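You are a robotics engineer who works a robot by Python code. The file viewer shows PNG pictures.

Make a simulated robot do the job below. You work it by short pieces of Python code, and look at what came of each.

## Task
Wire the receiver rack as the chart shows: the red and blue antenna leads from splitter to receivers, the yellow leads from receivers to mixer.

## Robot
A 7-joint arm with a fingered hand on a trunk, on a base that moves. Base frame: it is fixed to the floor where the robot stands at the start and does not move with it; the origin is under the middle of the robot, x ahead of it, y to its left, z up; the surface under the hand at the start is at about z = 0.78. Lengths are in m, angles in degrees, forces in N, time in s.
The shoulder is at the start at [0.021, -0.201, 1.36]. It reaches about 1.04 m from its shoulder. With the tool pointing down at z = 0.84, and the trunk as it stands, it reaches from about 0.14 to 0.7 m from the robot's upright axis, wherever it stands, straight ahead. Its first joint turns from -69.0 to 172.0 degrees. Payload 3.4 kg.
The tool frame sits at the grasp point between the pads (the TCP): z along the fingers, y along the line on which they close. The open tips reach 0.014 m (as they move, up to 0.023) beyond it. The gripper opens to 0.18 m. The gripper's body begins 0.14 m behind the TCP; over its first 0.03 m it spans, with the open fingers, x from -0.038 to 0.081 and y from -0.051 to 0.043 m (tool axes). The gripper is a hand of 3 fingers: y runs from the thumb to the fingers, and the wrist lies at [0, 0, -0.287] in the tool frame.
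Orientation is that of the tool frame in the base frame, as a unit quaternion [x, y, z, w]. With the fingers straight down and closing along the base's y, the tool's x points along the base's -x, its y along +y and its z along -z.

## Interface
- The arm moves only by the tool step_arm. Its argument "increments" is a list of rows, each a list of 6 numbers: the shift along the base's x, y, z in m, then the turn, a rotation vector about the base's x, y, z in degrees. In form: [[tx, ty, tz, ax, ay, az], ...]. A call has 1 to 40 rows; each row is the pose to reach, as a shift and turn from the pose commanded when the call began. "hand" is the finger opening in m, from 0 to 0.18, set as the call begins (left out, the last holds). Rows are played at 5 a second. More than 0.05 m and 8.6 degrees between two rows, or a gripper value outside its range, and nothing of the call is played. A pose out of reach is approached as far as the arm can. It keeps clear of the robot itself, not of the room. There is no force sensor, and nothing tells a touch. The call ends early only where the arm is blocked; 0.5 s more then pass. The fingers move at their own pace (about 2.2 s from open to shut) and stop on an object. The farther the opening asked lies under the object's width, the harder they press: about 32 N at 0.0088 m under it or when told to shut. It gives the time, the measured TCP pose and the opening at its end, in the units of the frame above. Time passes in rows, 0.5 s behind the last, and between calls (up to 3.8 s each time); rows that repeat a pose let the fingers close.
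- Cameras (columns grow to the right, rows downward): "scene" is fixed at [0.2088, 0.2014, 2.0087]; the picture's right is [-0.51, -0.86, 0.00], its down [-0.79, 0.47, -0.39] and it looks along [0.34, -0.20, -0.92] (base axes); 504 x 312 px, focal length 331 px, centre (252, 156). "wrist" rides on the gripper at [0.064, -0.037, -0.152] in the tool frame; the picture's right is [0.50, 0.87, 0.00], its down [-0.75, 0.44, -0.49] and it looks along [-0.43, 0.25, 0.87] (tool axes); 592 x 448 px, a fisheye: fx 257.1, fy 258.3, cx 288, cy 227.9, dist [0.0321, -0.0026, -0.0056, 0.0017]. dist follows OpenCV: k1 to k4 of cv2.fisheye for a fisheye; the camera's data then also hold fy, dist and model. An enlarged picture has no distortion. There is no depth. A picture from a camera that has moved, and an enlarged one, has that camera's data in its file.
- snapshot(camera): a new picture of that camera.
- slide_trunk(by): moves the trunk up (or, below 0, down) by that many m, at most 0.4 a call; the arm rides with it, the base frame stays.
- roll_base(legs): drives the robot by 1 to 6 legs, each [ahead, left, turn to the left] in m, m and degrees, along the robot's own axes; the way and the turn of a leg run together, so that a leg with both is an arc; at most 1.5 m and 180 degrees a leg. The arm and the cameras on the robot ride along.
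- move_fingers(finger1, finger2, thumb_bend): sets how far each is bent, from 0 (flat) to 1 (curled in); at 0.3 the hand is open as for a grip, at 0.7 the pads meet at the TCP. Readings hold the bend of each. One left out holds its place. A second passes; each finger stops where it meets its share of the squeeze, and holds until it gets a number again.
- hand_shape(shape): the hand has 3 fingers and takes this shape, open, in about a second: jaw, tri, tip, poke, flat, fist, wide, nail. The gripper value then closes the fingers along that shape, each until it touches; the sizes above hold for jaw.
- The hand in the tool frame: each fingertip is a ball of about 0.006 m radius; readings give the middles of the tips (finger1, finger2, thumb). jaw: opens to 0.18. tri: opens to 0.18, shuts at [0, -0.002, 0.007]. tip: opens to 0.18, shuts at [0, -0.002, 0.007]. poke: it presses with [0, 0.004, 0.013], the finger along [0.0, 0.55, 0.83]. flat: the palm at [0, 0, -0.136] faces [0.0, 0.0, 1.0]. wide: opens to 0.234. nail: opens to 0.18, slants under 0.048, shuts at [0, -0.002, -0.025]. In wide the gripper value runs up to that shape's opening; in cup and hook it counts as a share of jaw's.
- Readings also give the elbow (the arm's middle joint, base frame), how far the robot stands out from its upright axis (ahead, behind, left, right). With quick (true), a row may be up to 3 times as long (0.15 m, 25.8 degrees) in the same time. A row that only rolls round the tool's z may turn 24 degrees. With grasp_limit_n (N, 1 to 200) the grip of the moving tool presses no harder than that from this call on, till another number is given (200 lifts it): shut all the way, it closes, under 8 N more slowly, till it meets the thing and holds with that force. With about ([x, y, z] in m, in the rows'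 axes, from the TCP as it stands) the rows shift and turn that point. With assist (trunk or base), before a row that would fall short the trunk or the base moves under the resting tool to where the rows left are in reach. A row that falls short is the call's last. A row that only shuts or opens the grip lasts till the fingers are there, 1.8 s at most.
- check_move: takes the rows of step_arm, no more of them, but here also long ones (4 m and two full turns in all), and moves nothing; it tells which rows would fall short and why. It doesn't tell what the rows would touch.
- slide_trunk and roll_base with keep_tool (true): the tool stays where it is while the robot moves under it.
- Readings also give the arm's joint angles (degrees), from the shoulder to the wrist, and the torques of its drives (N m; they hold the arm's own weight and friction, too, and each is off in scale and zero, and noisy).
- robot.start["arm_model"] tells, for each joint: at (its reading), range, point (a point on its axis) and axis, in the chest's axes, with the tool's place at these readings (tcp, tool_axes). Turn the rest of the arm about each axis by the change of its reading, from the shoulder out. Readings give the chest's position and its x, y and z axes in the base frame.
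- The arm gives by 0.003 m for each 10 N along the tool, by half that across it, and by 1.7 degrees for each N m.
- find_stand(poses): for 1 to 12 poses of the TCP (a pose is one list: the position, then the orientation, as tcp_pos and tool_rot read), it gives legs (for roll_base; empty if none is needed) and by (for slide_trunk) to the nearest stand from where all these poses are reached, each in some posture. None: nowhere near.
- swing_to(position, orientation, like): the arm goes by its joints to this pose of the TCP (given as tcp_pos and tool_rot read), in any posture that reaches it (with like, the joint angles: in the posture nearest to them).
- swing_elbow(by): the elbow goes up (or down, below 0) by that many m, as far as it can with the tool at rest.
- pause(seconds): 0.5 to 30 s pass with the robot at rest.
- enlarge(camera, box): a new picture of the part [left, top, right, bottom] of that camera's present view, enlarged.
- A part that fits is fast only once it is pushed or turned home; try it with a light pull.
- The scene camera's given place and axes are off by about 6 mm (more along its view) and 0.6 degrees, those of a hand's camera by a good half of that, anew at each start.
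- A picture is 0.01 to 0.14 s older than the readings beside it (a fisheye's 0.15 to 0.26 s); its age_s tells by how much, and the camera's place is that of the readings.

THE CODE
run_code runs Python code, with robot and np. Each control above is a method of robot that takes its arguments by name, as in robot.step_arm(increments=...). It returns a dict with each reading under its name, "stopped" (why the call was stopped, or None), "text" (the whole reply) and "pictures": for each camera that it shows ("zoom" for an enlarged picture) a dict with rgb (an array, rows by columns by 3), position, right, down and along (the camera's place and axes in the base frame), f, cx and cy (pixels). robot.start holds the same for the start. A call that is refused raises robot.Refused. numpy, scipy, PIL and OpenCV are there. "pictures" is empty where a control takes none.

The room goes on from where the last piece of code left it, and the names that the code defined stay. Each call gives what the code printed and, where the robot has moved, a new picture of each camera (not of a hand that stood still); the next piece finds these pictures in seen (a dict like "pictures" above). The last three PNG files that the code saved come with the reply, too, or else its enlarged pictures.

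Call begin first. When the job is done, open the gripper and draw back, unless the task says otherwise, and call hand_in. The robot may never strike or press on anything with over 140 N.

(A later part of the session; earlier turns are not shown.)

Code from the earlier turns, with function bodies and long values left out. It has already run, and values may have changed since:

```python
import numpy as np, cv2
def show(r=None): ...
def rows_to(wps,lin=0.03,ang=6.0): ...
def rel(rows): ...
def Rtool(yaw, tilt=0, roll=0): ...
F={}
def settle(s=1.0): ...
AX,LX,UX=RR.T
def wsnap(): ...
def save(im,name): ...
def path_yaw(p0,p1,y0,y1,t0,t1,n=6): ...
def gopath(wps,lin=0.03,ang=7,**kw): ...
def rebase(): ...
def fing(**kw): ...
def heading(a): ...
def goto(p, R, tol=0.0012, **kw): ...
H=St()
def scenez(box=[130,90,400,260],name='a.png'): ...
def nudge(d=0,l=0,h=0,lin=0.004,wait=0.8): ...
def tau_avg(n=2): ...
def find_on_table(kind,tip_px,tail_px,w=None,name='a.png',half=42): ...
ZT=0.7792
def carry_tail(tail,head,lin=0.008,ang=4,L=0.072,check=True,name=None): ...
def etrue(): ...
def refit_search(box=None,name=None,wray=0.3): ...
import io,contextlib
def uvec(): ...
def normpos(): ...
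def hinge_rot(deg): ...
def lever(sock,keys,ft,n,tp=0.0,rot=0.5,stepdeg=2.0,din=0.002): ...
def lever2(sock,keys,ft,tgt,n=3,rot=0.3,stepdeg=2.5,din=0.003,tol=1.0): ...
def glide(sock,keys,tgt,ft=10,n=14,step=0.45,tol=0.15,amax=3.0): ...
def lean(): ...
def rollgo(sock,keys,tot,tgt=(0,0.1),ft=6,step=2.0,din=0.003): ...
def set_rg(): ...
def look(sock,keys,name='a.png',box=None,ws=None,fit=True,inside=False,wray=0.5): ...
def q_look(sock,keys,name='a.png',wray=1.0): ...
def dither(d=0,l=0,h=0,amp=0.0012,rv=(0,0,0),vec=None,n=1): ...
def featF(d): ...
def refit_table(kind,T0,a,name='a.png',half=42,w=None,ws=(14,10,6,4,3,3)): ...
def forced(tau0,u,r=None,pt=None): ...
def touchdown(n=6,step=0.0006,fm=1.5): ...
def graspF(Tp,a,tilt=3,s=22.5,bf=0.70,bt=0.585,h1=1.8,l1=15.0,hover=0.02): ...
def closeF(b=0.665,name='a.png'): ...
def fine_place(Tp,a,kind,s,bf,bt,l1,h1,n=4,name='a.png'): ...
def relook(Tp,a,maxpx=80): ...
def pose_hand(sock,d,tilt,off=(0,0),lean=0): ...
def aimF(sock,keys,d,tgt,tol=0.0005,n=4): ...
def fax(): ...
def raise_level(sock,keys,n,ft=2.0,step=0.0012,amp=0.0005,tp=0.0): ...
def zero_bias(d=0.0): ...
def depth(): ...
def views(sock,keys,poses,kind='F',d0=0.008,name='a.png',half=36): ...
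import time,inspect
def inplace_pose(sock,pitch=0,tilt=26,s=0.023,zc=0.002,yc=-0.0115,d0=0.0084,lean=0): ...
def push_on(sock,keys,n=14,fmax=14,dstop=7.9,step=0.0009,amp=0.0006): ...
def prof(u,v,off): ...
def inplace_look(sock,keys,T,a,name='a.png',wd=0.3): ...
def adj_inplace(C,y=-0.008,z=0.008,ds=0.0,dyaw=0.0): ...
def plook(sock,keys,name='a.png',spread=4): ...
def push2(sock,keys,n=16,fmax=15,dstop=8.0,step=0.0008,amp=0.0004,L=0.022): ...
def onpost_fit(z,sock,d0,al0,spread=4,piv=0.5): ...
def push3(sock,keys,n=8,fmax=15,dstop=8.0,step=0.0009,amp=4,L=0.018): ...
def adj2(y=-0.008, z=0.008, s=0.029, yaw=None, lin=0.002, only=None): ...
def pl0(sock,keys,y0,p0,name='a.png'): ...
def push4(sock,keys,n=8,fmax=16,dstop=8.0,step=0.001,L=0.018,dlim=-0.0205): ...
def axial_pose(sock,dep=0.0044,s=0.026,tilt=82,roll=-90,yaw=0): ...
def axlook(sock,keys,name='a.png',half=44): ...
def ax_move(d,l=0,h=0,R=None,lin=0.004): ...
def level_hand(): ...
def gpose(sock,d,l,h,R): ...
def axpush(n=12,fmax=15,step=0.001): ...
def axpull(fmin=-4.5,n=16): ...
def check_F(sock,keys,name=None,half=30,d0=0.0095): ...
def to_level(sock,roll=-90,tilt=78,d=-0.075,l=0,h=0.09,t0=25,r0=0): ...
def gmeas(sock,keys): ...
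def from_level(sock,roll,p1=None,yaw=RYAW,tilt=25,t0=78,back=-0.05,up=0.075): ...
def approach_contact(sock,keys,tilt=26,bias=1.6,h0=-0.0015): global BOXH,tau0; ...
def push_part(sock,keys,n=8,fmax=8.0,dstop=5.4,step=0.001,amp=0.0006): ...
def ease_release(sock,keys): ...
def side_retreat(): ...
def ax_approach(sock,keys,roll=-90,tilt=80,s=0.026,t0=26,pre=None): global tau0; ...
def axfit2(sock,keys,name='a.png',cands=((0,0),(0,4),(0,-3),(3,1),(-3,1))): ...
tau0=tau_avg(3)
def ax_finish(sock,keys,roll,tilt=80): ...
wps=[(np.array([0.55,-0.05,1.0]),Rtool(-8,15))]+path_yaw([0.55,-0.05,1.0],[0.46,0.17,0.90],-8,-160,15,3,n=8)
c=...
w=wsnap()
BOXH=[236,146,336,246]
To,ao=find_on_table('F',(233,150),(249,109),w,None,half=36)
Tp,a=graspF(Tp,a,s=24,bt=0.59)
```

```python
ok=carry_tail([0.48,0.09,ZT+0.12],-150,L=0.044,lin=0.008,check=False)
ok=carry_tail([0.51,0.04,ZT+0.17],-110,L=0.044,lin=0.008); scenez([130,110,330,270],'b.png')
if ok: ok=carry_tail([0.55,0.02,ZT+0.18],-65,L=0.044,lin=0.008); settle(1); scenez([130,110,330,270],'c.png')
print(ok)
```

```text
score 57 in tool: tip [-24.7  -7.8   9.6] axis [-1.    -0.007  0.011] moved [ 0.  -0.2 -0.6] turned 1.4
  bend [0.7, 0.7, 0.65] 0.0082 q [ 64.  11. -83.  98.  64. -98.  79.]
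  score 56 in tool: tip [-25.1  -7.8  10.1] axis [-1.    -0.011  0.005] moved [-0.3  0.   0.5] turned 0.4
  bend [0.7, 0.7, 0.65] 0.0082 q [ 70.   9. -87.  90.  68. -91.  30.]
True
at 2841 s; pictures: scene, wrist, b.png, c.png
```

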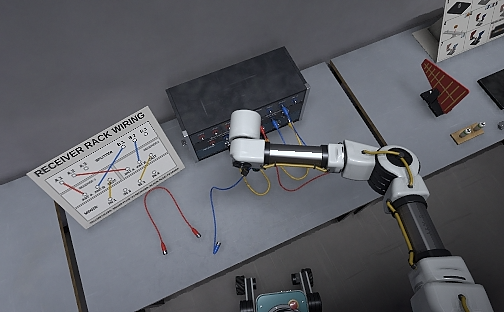

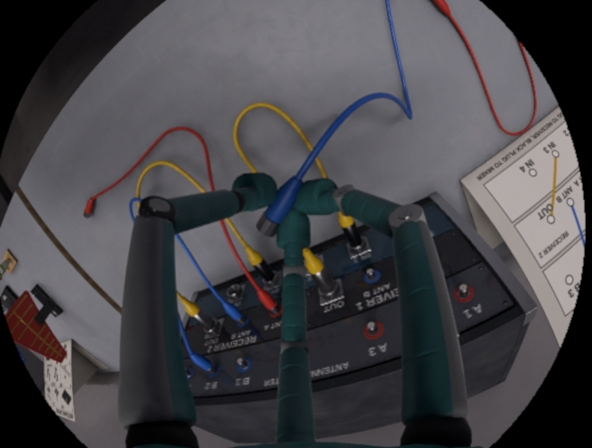

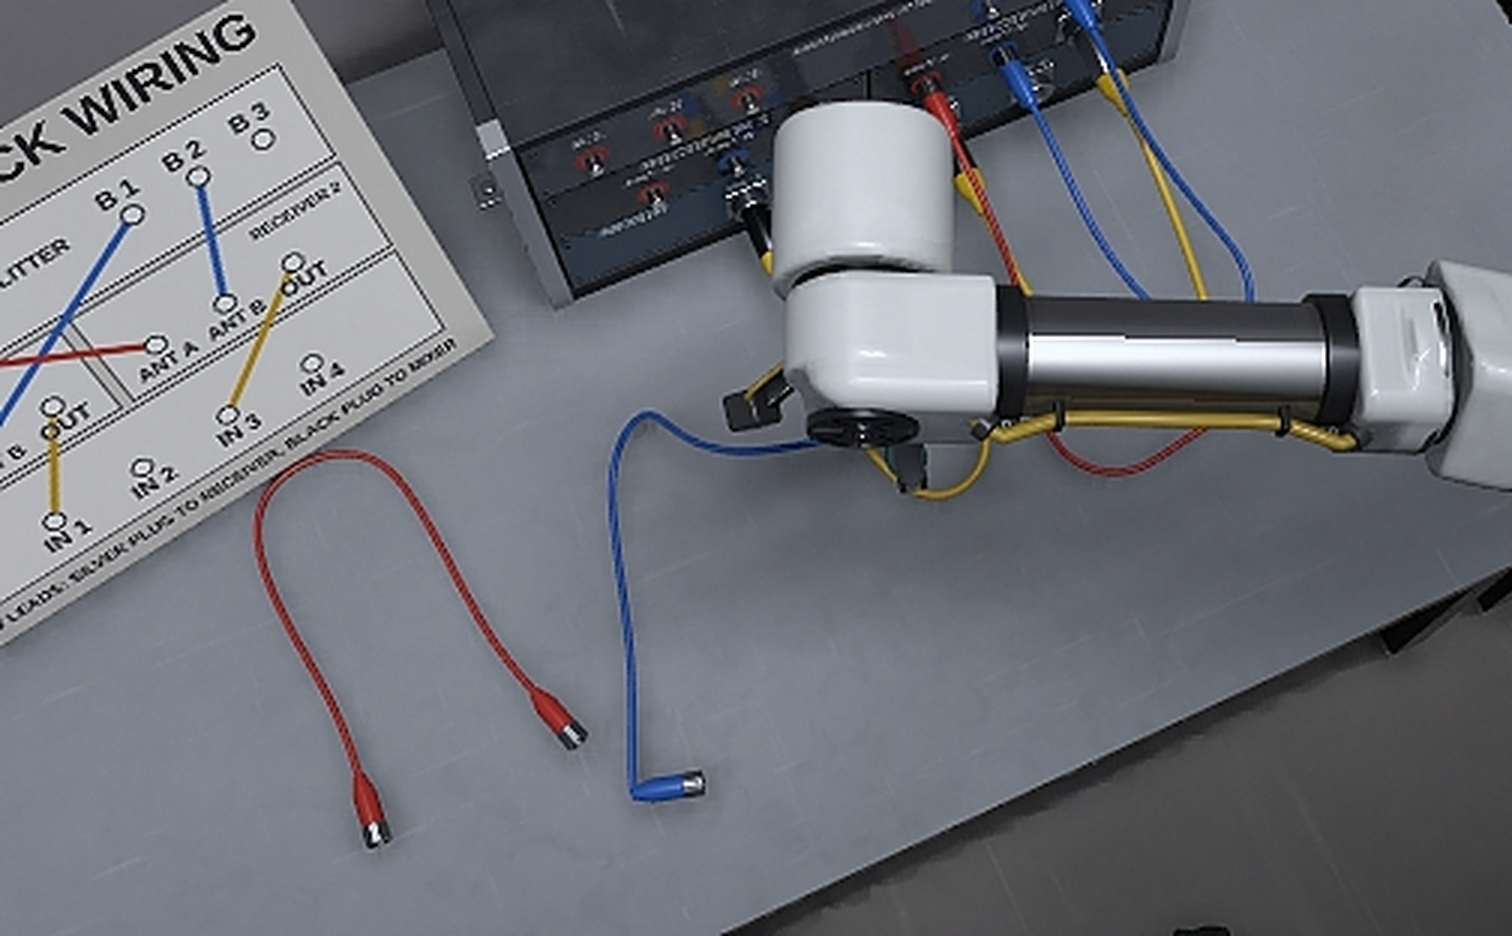

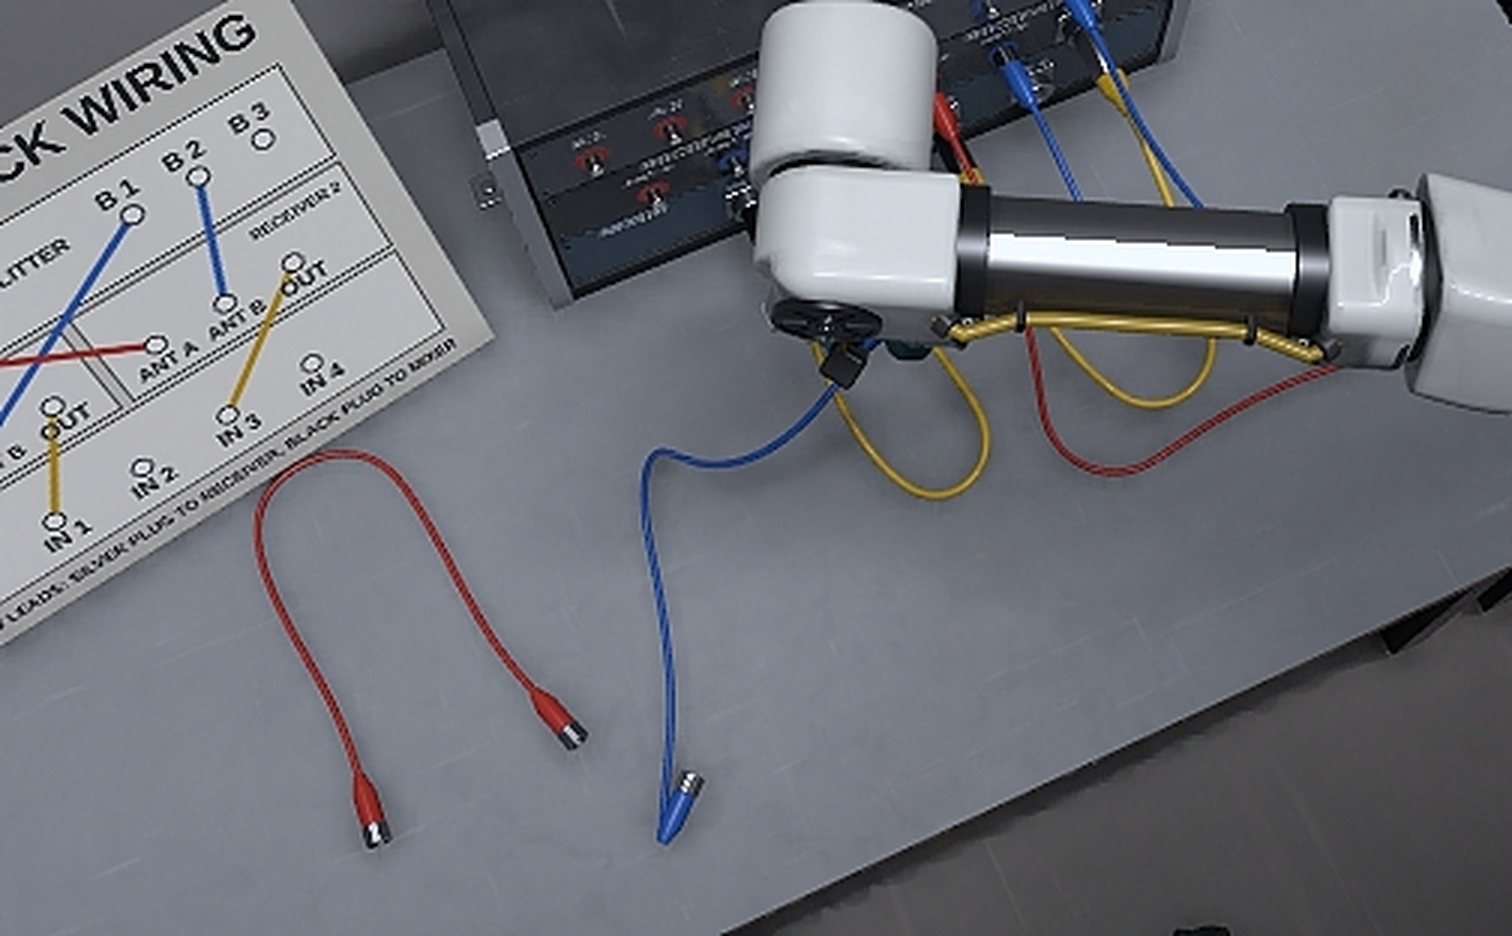

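```python
ok=carry_tail([0.59,0.025,ZT+0.17],-25,L=0.044,lin=0.008,check=False)
sock='R1B'
p,R=pose_hand(sock,-0.045,26,(0.003,0.012))
r=gopath([(p-AX*0.02+UX*0.03,R),(p,R)],lin=0.008,ang=3); settle(1.0); rebase(); show()
z,Tt,aa=refit_search(); scenez([130,110,330,270],'c.png')
```

```text
t 2848.3 pos [0.6515 0.029  0.8976] dp [0.0901 0.2261 0.5877] drot [-0.05  0.03 -0.04] gap 0.0082 stop None 
  q [67.6, 8.2, -103.0, 85.9, 41.7, -63.8, -15.9] tau [21.27, -1.53, 7.37, 3.2, -1.11, 0.12, 0.08]
  score 56 in tool: tip [-24.9  -7.9  10.1] axis [-1.    -0.01   0.019] moved [ 0.1 -0.2  0. ] turned 0.8
at 2848 s; pictures: scene, wrist, c.png
```

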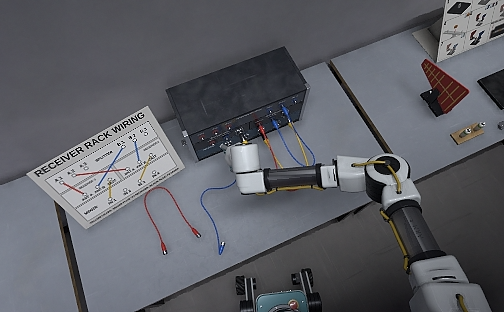

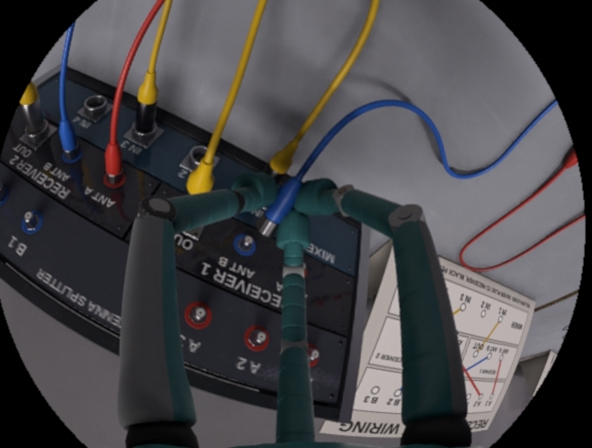

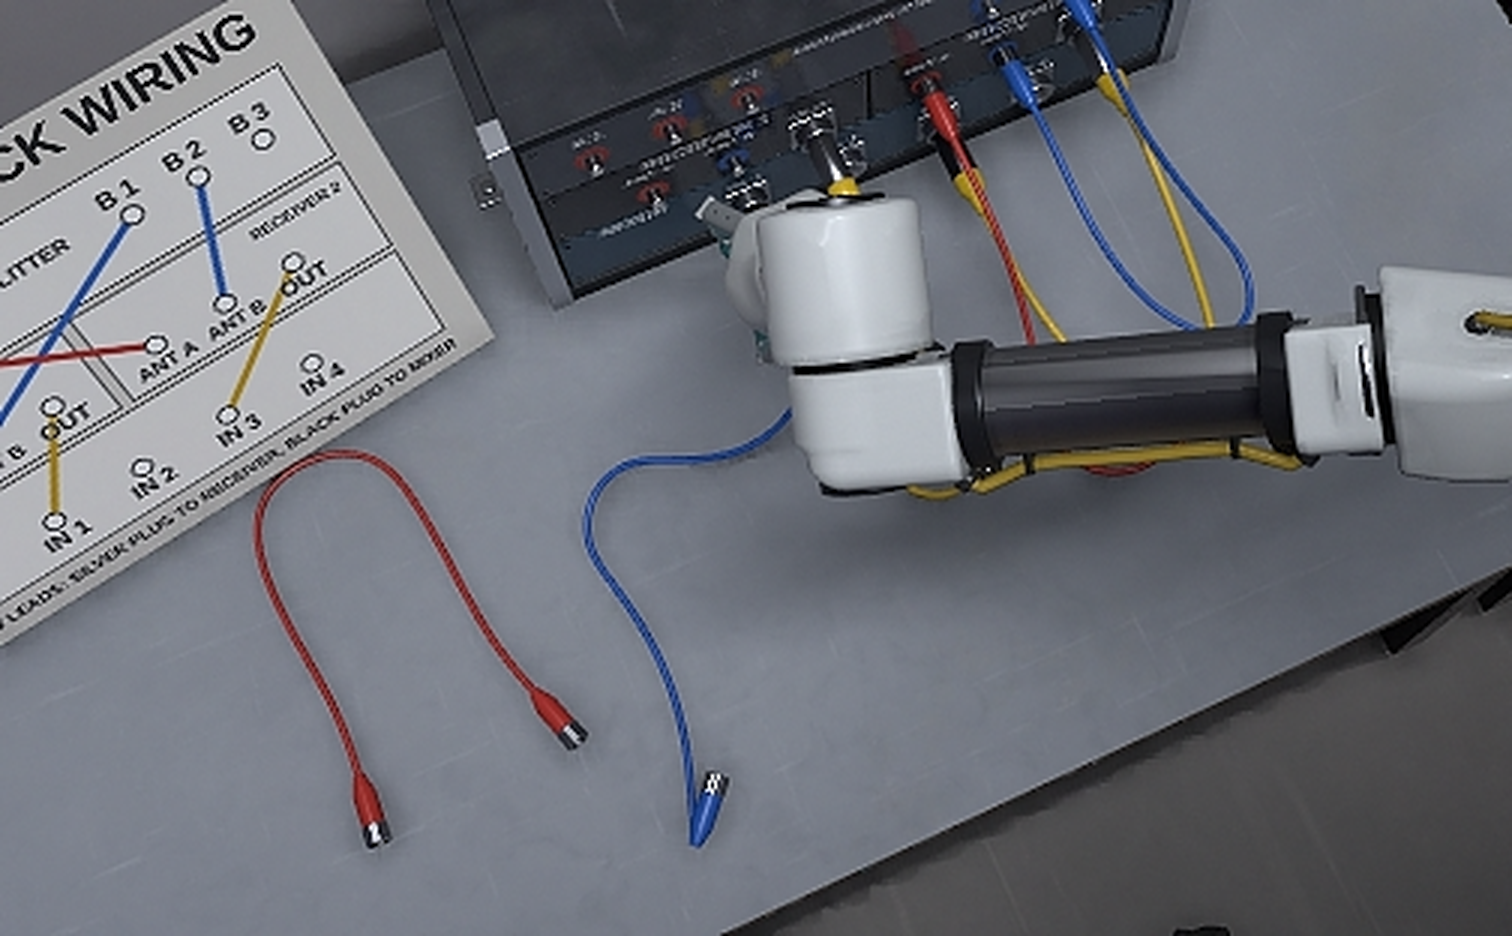

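```python
def approach_contact(sock,keys,tilt=26,bias=1.6,h0=-0.0015):
    global tau0,BOXH
    BOXH=[232,158,332,258]; H.rg=None; H.bias=bias
    p,R=pose_hand(sock,-0.012,tilt); goto(p,R,lin=0.008); rebase()
    with contextlib.redirect_stdout(io.StringIO()): look(sock,keys,None); look(sock,keys,None)
    H.sg=-H.Tt[0]; set_rg(); print(H.loc.strip(),(H.Tt*1000).round(1),H.at.round(3),round(H.rg*1000,2),round(H.sc))
    k2=[k for k in keys if k!=sock]
    aimF(sock,k2,-0.003,(0,h0),n=3); tau0=tau_avg(3); p0=np.degrees(np.arcsin(H.al[2]))
    for i in range(10):
        e=etrue(); nudge(d=0.001,l=-0.5*e[1] if e[0]<-0.001 else 0,h=0.5*(h0-e[2]) if e[0]<-0.001 else 0,wait=0.5); e,al=q_look(sock,k2)
        if fax()>1.5 or np.degrees(np.arcsin(H.al[2]))>p0+3: break
    return k2
t0=time.time(); k2=approach_contact(sock,['A3','A2','R1B']); print(time.time()-t0,H.loc)
n=normpos()
if abs(n[0])<1.2 and -1.5<n[1]<1.5 and etrue()[0]>-0.0005: print(raise_level(sock,k2,12,ft=2.3,step=0.0016),time.time()-t0)
```

```text
cam corr (d,l,h) [0.5  0.32 1.54] {'A3': 0.01, 'A2': 0.02, 'R1B': 0.02} [-24.9  -8.1   9.8] [-1.    -0.018  0.017] 170.93 42
   aim [-10.78   1.     0.34] [-0.2 25.1] 2 45
   aim [-3.02 -1.06 -1.04] [-0.6 25.5] 0 45
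   aim [-3.93 -0.32 -1.25] [-0.5 25.4] 0 45
e [-1.1  -0.35 -1.53] norm [-0.11 -2.31] y/p [-0.6 24.7] F -0.0 fv [-0.3  0.   0.3] eff 0.6 cc 0 sc 47 fx [6.1, -6.0]
e [-0.83 -0.19 -1.67] norm [-0.01 -2.26] y/p [-0.6 24.7] F -0.0 fv [-1.3  0.1  1.4] eff 0.6 cc 0 sc 47 fx [6.1, -6.0]
e [ 0.11  0.02 -0.26] norm [-0.01 -0.19] y/p [-1.4 25.6] F 0.5 fv [0.1 0.2 0.4] eff -0.4 cc 0 sc 44 fx [6.1, -6.0]
e [ 0.1   0.02 -0.25] norm [ 0.   -0.19] y/p [-1.4 25.6] F 0.3 fv [-0.   0.4  0.3] eff -0.5 cc 0 sc 45 fx [6.1, -6.0]
e [ 0.72 -0.03 -0.73] norm [-0.19 -0.22] y/p [-1.  26.9] F 0.7 fv [ 1.2  0.1 -0.6] eff -1.9 cc 0 sc 46 fx [6.1, -6.0]
e [ 1.01  0.02 -0.77] norm [-0.21 -0.06] y/p [-0.6 27.6] F 2.4 fv [ 2.9 -0.1 -0.4] eff -2.6 cc 0 sc 46 fx [6.1, -6.0]
215.5161817073822   cam corr (d,l,h) [0.06 0.17 0.41] {'A3': 0.01}

e [ 3.29  0.12 -0.58] norm [-0.62  1.76] y/p [-0.5 24.2] F 3.2 fv [ 2.4 -0.2  1. ] eff 1.1 cc 0 sc 46 fx [6.1, -6.0]
e [ 2.61  0.12 -0.25] norm [-0.47  1.63] y/p [-0.6 21.4] F 4.4 fv [2.6 0.1 2.1] eff 4.1 cc 0 sc 49 fx [6.1, -6.0]
e [ 2.47  0.14 -0.21] norm [-0.43  1.59] y/p [ 0.6 18.4] F 3.6 fv [ 1.9 -0.9  2.3] eff 7.2 cc 0 sc 50 fx [6.1, -6.0]
e [ 2.   -0.04 -0.08] norm [-0.49  1.39] y/p [ 0.7 15. ] F 2.8 fv [ 1.5 -0.4  1.7] eff 10.9 cc 0 sc 48 fx [6.1, -6.0]
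e [ 2.23  0.03 -0.01] norm [-0.47  1.65] y/p [-0.1 12.3] F 4.7 fv [1.9 0.1 3.2] eff 13.6 cc 0 sc 48 fx [6.1, -6.0]
e [ 2.25 -0.05  0.11] norm [-0.55  1.81] y/p [0.  8.3] F 3.0 fv [ 3.  -0.2  0.1] eff 17.7 cc 0 sc 47 fx [6.1, -6.0]
e [ 1.53 -0.21  0.52] norm [-0.55  1.68] y/p [0.3 5.3] F 2.1 fv [ 0.8 -0.8  1.8] eff 20.8 cc 0 sc 43 fx [6.1, -6.0]
e [ 2.9  -0.08  0.04] norm [-0.74  2.28] y/p [1. 3.] F 2.0 fv [ 1.8 -0.4  0.4] eff 23.0 cc 0 sc 43 fx [6.1, -6.0]
e [2.93 0.01 0.12] norm [-0.65  2.41] y/p [0.4 0.7] F 2.6 fv [ 0.5 -0.1  2.5] eff 25.3 cc 0 sc 41 fx [6.1, -5.7]
2 404.6292190551758
at 2881 s; pictures: scene, wrist, a.png
```

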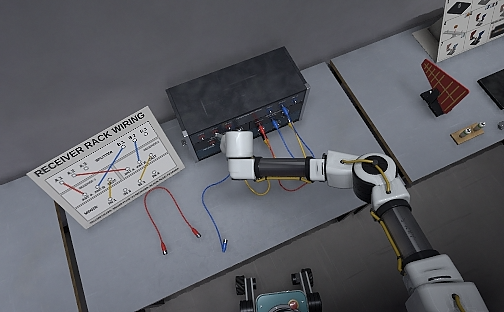

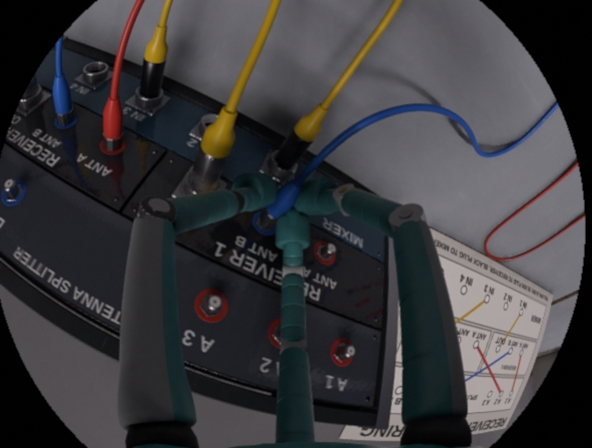

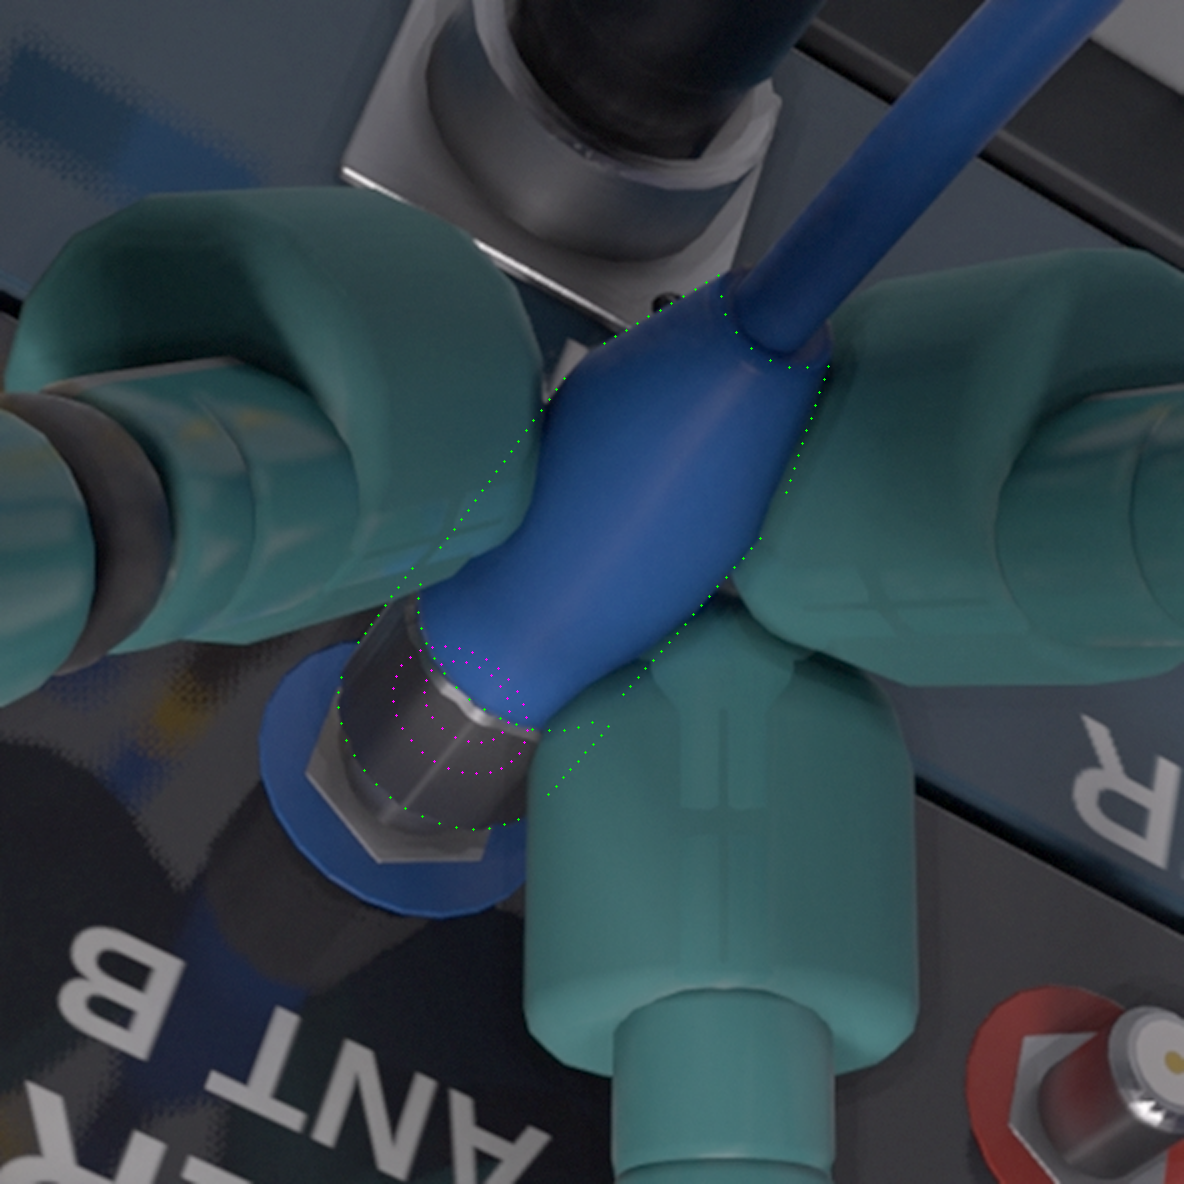

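```python
k2=['A3','R1A']
print(push_part(sock,k2,dstop=4.9))
if depth()>4.0:
    e,al=ease_release(sock,k2)
```

```text
e [ 3.89  0.1  -0.1 ] norm [-0.76  2.96] y/p [-0.4 -0.8] F 2.9 fv [2.3 0.  0.6] eff 26.8 cc 2 sc 39 fx [6.1, -5.7]
      depth 3.76 s 24.7 tcp d -26.2
e [ 4.1  -0.01 -0.15] norm [-0.92  3.07] y/p [-0.4  0.6] F 4.8 fv [ 3.7 -0.1  1.3] eff 25.4 cc 2 sc 40 fx [6.1, -5.7]
      depth 3.91 s 24.4 tcp d -25.8
e [ 4.59  0.12 -0.32] norm [-0.89  3.3 ] y/p [-0.7  0.6] F 6.0 fv [5.6 0.5 0.3] eff 25.4 cc 2 sc 39 fx [6.3, -4.6]
      depth 4.19 s 24.3 tcp d -25.0
e [ 5.04  0.13 -0.56] norm [-0.97  3.44] y/p [-0.7 -0.7] F 7.7 fv [6.4 0.4 1.4] eff 26.6 cc 2 sc 36 fx [6.3, -5.4]
      depth 4.33 s 24.2 tcp d -24.2
e [ 5.39  0.15 -0.56] norm [-1.04  3.75] y/p [-0.  -1.1] F 8.3 fv [8.2 0.2 0. ] eff 26.9 cc 2 sc 36 fx [6.3, -5.4]
      depth 4.69 s 23.8 tcp d -23.6
-1
eased -0.5 -25.317489824873448
bend [0.69, 0.7, 0.61] gap 0.0183 tips [[8.8, 5.0, 7.1], [-6.0, 3.2, 7.9], [0.0, -28.1, 7.4]]
e [ 4.36 -0.02  0.19] dep 4.60 y/p [2.  1.5] yz [-11.7  14. ] s 29.1 sc 85 cc 2 F -0.0 [-0.4  0.   0.4] tips [  9.6   6.   -7.1   4.1  -0.5 -27.4] tcp d -28.7
at 2899 s; pictures: scene, wrist, a.png
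```

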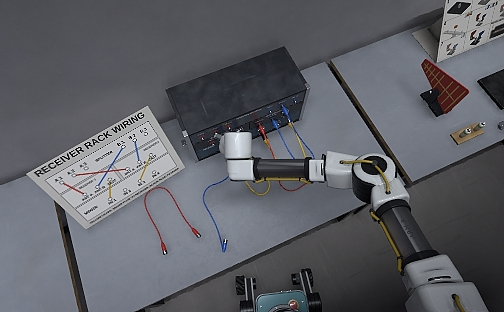

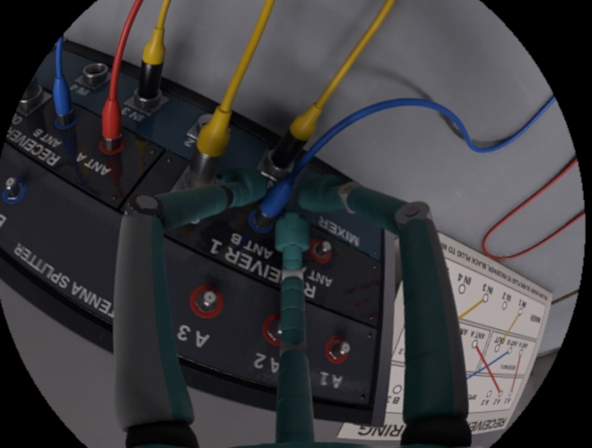

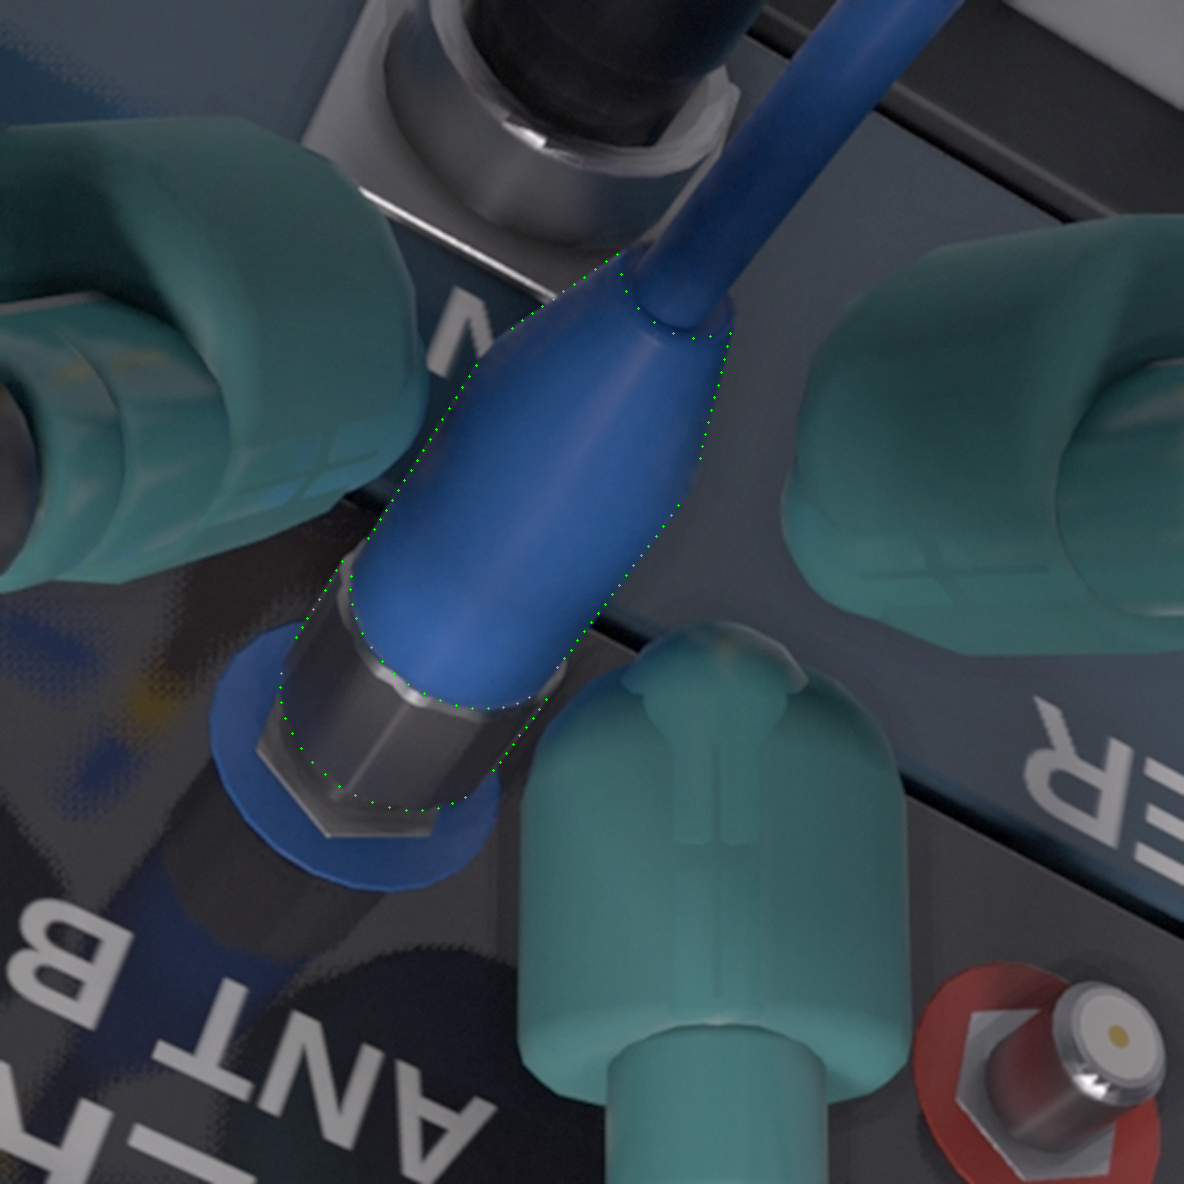

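```python
side_retreat(); keys=['A3','R1A','A2']
ax_approach(sock,keys,roll=-63)
```

```text
t 2906.3 pos [0.64   0.0202 0.9656] dp [-0.0941  0.691  -0.5253] drot [0.02 0.11 0.  ] gap 0.0185 stop None 
  q [62.1, 12.3, -126.2, 86.8, -33.1, -74.2, -25.3] tau [17.73, -1.71, 5.62, 3.28, -0.64, -0.46, 0.09]
bend [0.63, 0.63, 0.63] gap 0.0232 tips [[19.3, 11.3, 6.8], [-19.4, 10.7, 6.5], [-0.6, -22.6, 7.0]]
g [-57.5  -0.3  28.2] (d,l,h) [-0.09  0.04 -0.23] {'A3': 0.04, 'R1A': 0.04, 'A2': 0.01}
e [ 4.52 -0.15  0.28] y/p [1.7 1.1] tips centre (d,l,h) [-51.8   0.   -0.2] s 56.3 sc 85 (d,l,h) [ 0.25 -0.45 -0.6 ] {'A3': 0.01} F 0.5 [ 0.2 -0.3 -0.3]
e [ 4.25 -0.2   0.25] y/p [1.8 1.2] tips centre (d,l,h) [-20.6  -0.1  -0.3] s 24.8 sc 84 (d,l,h) [-0.87  1.54 -1.87] {'A3': 0.07, 'A2': 0.06} F 1.0 [ 0.7 -0.3 -0.4]
at 2916 s; pictures: scene, wrist, a.png
```

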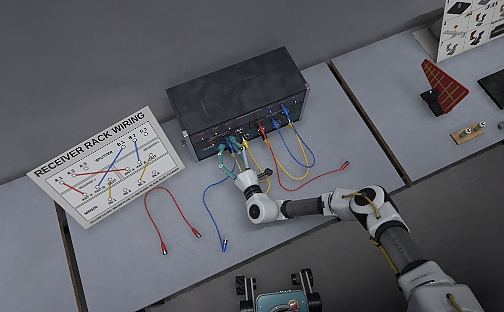

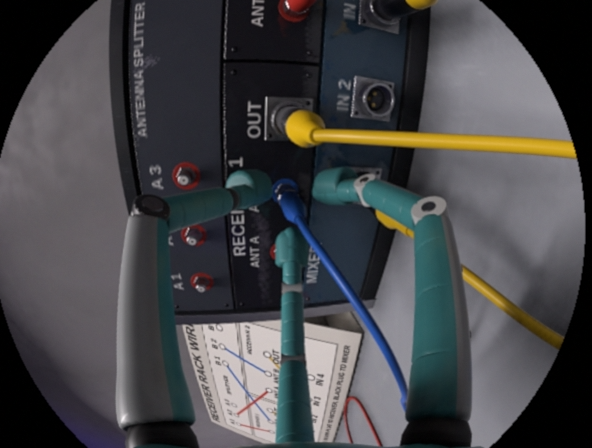

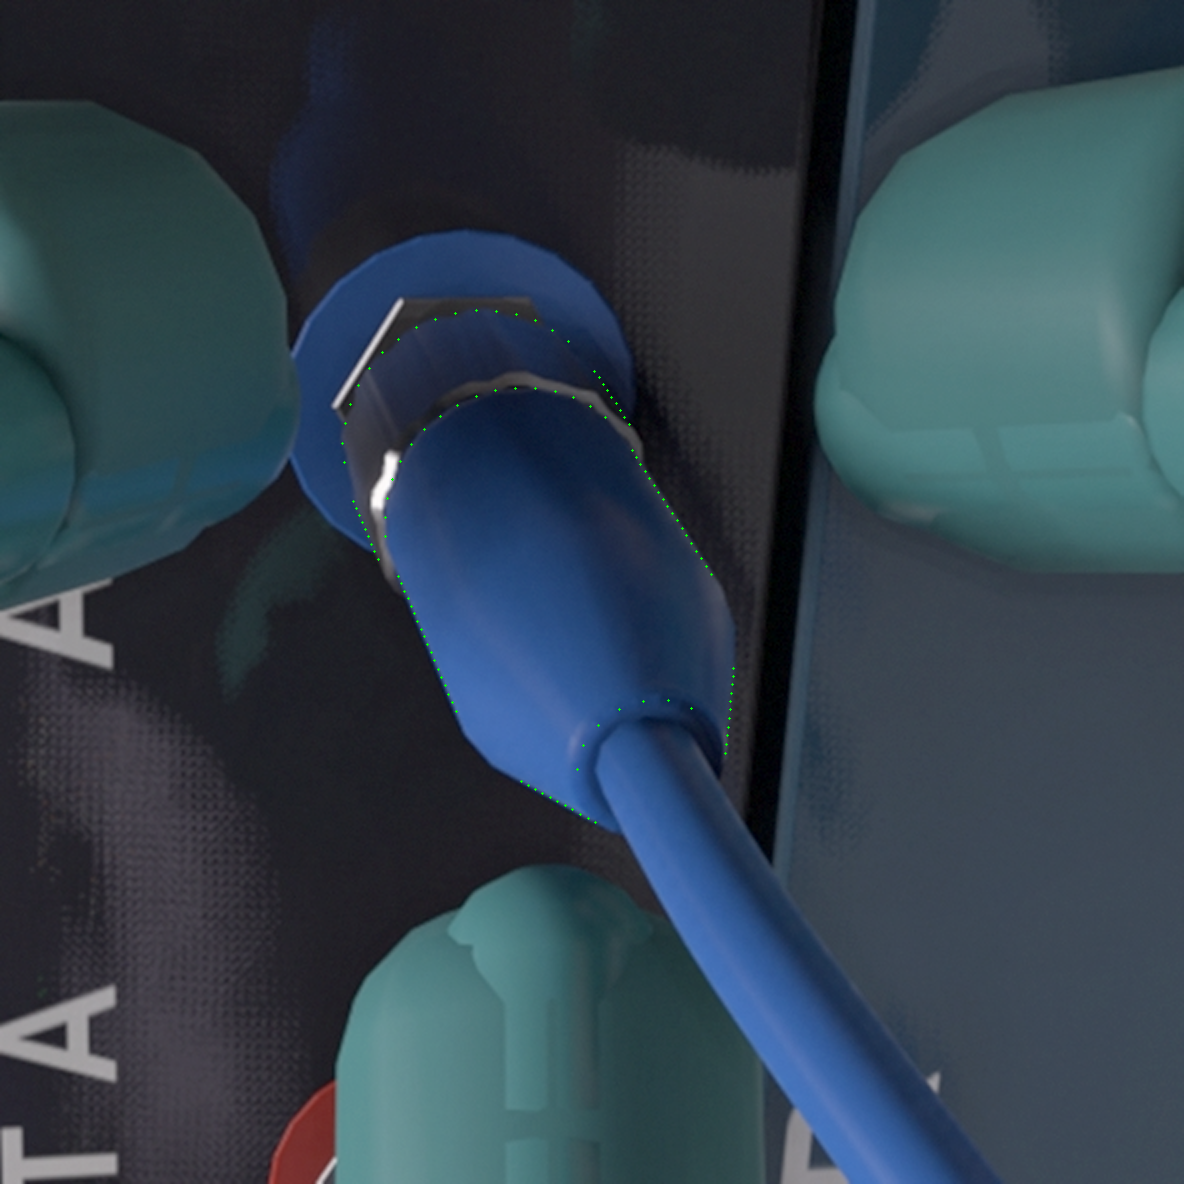

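```python
def ax_home(sock,keys):
    global tau0
    tau0=tau_avg(3)
    fing(finger1=0.665,finger2=0.665,thumb_bend=0.662); fing(finger1=0.71,finger2=0.71,thumb_bend=0.695); settle(0.5)
    axfit2(sock,keys,None,cands=((0,0),(0,4),(-3,1)))
    if abs(np.degrees(H.al[1:])).max()>2.5: level_hand()
    axpush(n=15,fmax=15.5); H.e=np.array([0.0095,0,0]); axfit2(sock,keys,cands=((0,0),(0,4),(-3,1)))
keys=['A3','A1']; ax_home(sock,keys)
```

```text
bend [0.66, 0.66, 0.66] gap 0.0119 tips [[13.1, 8.7, 6.6], [-14.3, 8.5, 6.8], [-0.3, -14.0, 7.1]]
bend [0.68, 0.68, 0.69] gap 0.0045 tips [[9.6, 6.2, 7.4], [-8.7, 5.1, 9.3], [0.5, -10.4, 9.1]]
e [ 4.58 -0.15  0.04] y/p [-1.   1.9] g [-21.5  -0.2   0.3] s 26.0 sc [29, 11, 31] F 1.5 [ 2.5 -0.1 -1.3]
push g:F/fv -20.8:1.7/2.6 -20.6:4.0/4.2 -19.5:6.6/4.3 -19.2:5.0/5.6 -19.2:5.6/5.8 -18.8:6.6/9.5 -18.5:7.5/10.1 -18.5:8.1/10.2 -16.1:4.7/8.1 -15.9:5.4/9.5 -14.9:6.3/9.8 -13.9:5.2/9.8 -13.7:8.0/11.6 -13.1:7.4/11.5 -12.4:8.0/13.3 [13.3  0.6 -3.3] [  7.6   5.6   7.   -8.5   6.4   7.1  -0.1 -11.1   7. ]
e [ 9.41  0.1  -0.09] y/p [ 1.3 -0.8] g [-13.    0.   -0.2] s 22.4 sc [29, 19, 30] F 8.0 [13.3  0.6 -3.3]
at 2935 s; pictures: scene, wrist, a.png
```

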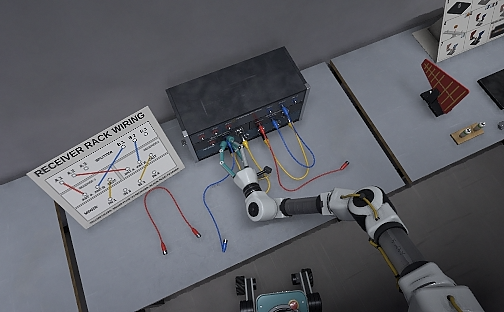

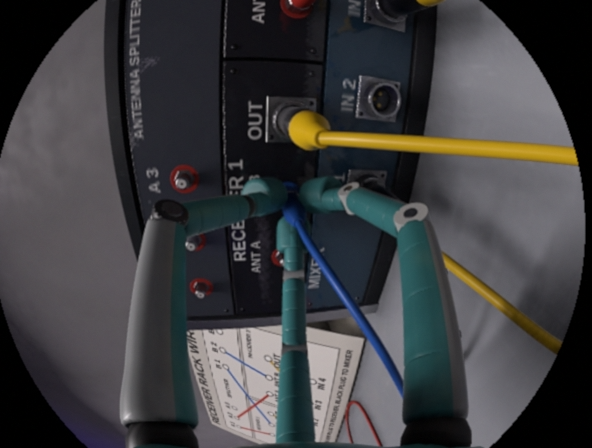

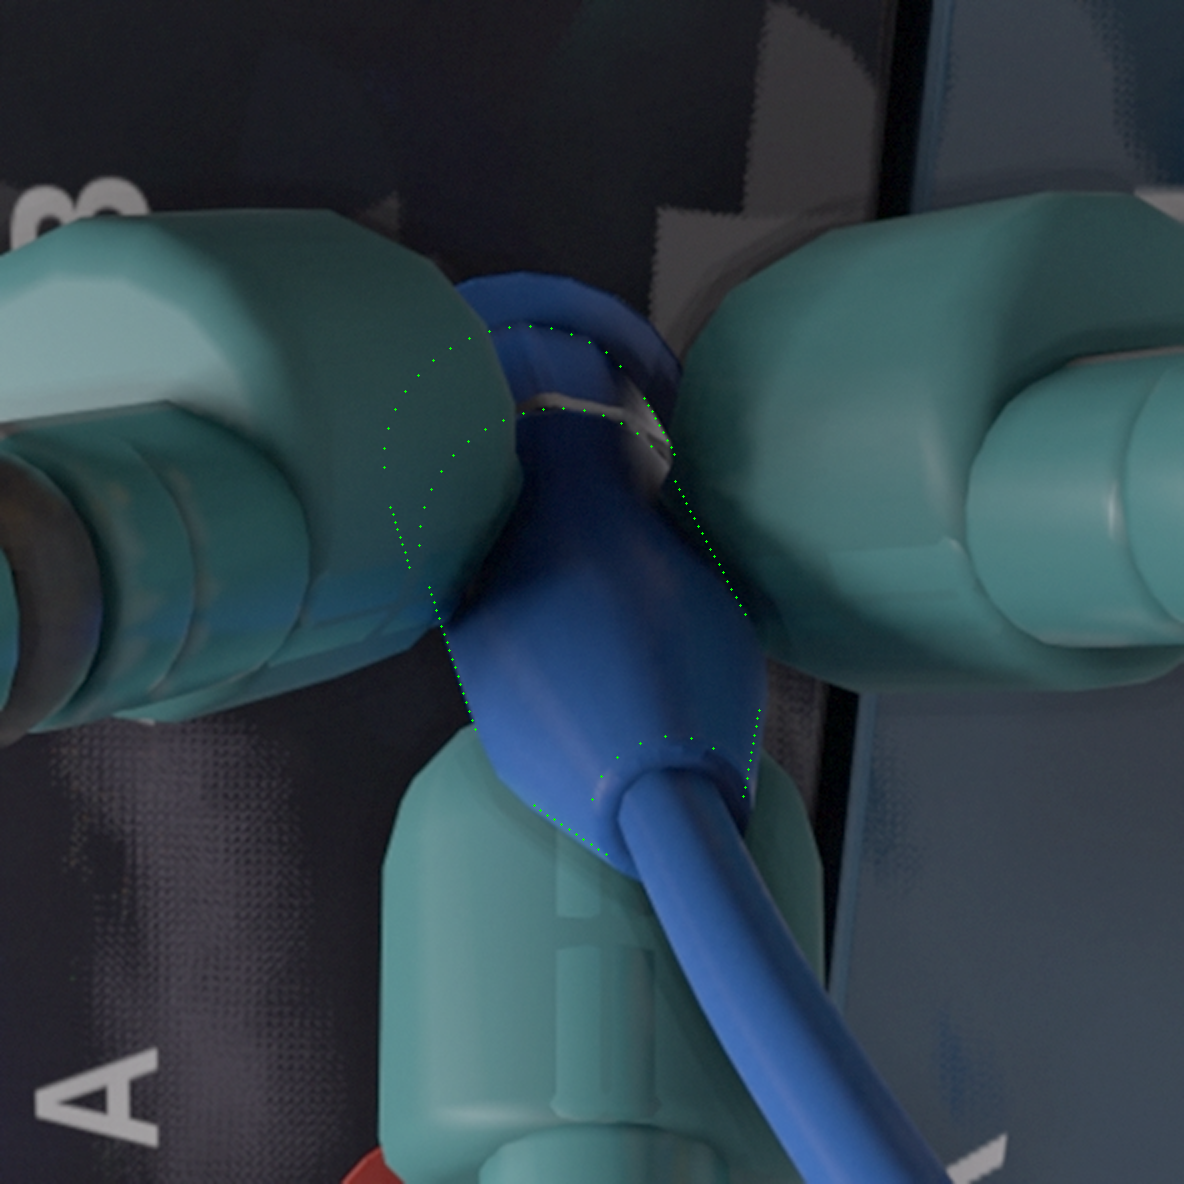

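```python
ax_finish(sock,keys,-63)
from_level(sock,-63,p1=F[sock]-AX*0.09+UX*0.125,t0=80)
fing(finger1=0.52,finger2=0.52,thumb_bend=0.50)
save(check_F('R1B',['A3','A2','R1A','A1']),'a.png'); scenez([130,80,420,270],'c.png')
```

```text
push g:F/fv -12.0:9.4/15.6 -11.9:7.8/17.0 [17.   2.  -3.5] [  9.4   5.2   6.2  -8.5   6.4   7.1  -0.1 -11.1   7. ]
pull g:F/fv -12.1:6.9/14.8 -12.4:5.3/11.6 -12.5:3.2/8.8 -12.4:2.5/5.0 -12.8:3.3/2.0 -13.0:4.0/-0.3 -13.2:3.3/-1.3 -13.2:2.9/-2.0 -14.2:0.9/-4.2 -14.3:1.0/-5.4 -14.1:-0.6/-8.1 -15.9:-1.2/-7.4 -17.7:-1.6/-8.2
bend [0.63, 0.63, 0.63] gap 0.0241 tips [[18.2, 12.3, 7.2], [-20.2, 10.8, 6.2], [0.5, -23.0, 7.1]]
e [ 8.25  0.19 -0.02] y/p [1.5 0.2] tips centre (d,l,h) [-19.   -1.6  -1.4] s 27.3 sc 51 (d,l,h) [-0.45 -0.2  -1.36] {'A3': 0.03, 'A1': 0.03} F -0.1 [-0.3 -0.   0.1]
t 2960.9 pos [0.6295 0.0219 1.0119] dp [ 0.0519  0.5665 -0.2906] drot [ 0.01 -0.02 -0.04] gap 0.024 stop None 
  q [66.9, 12.0, -86.5, 99.0, 44.0, -82.7, -21.3] tau [20.42, -1.87, 7.45, 4.25, -1.18, 0.15, 0.02]
bend [0.52, 0.52, 0.5] gap 0.0701 tips [[39.7, 24.2, 8.0], [-40.8, 22.4, 7.7], [0.0, -50.9, 6.7]]
R1B (d,l,h) [8.89 0.08 0.3 ] yaw/pitch [2.1 3.2] 71 (d,l,h) [ 1.55 -0.16  0.43] {'A3': 0.06, 'A2': 0.06, 'R1A': 0.11, 'A1': 0.07}
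at 2962 s; pictures: scene, wrist, b.png, a.png, c.png
```

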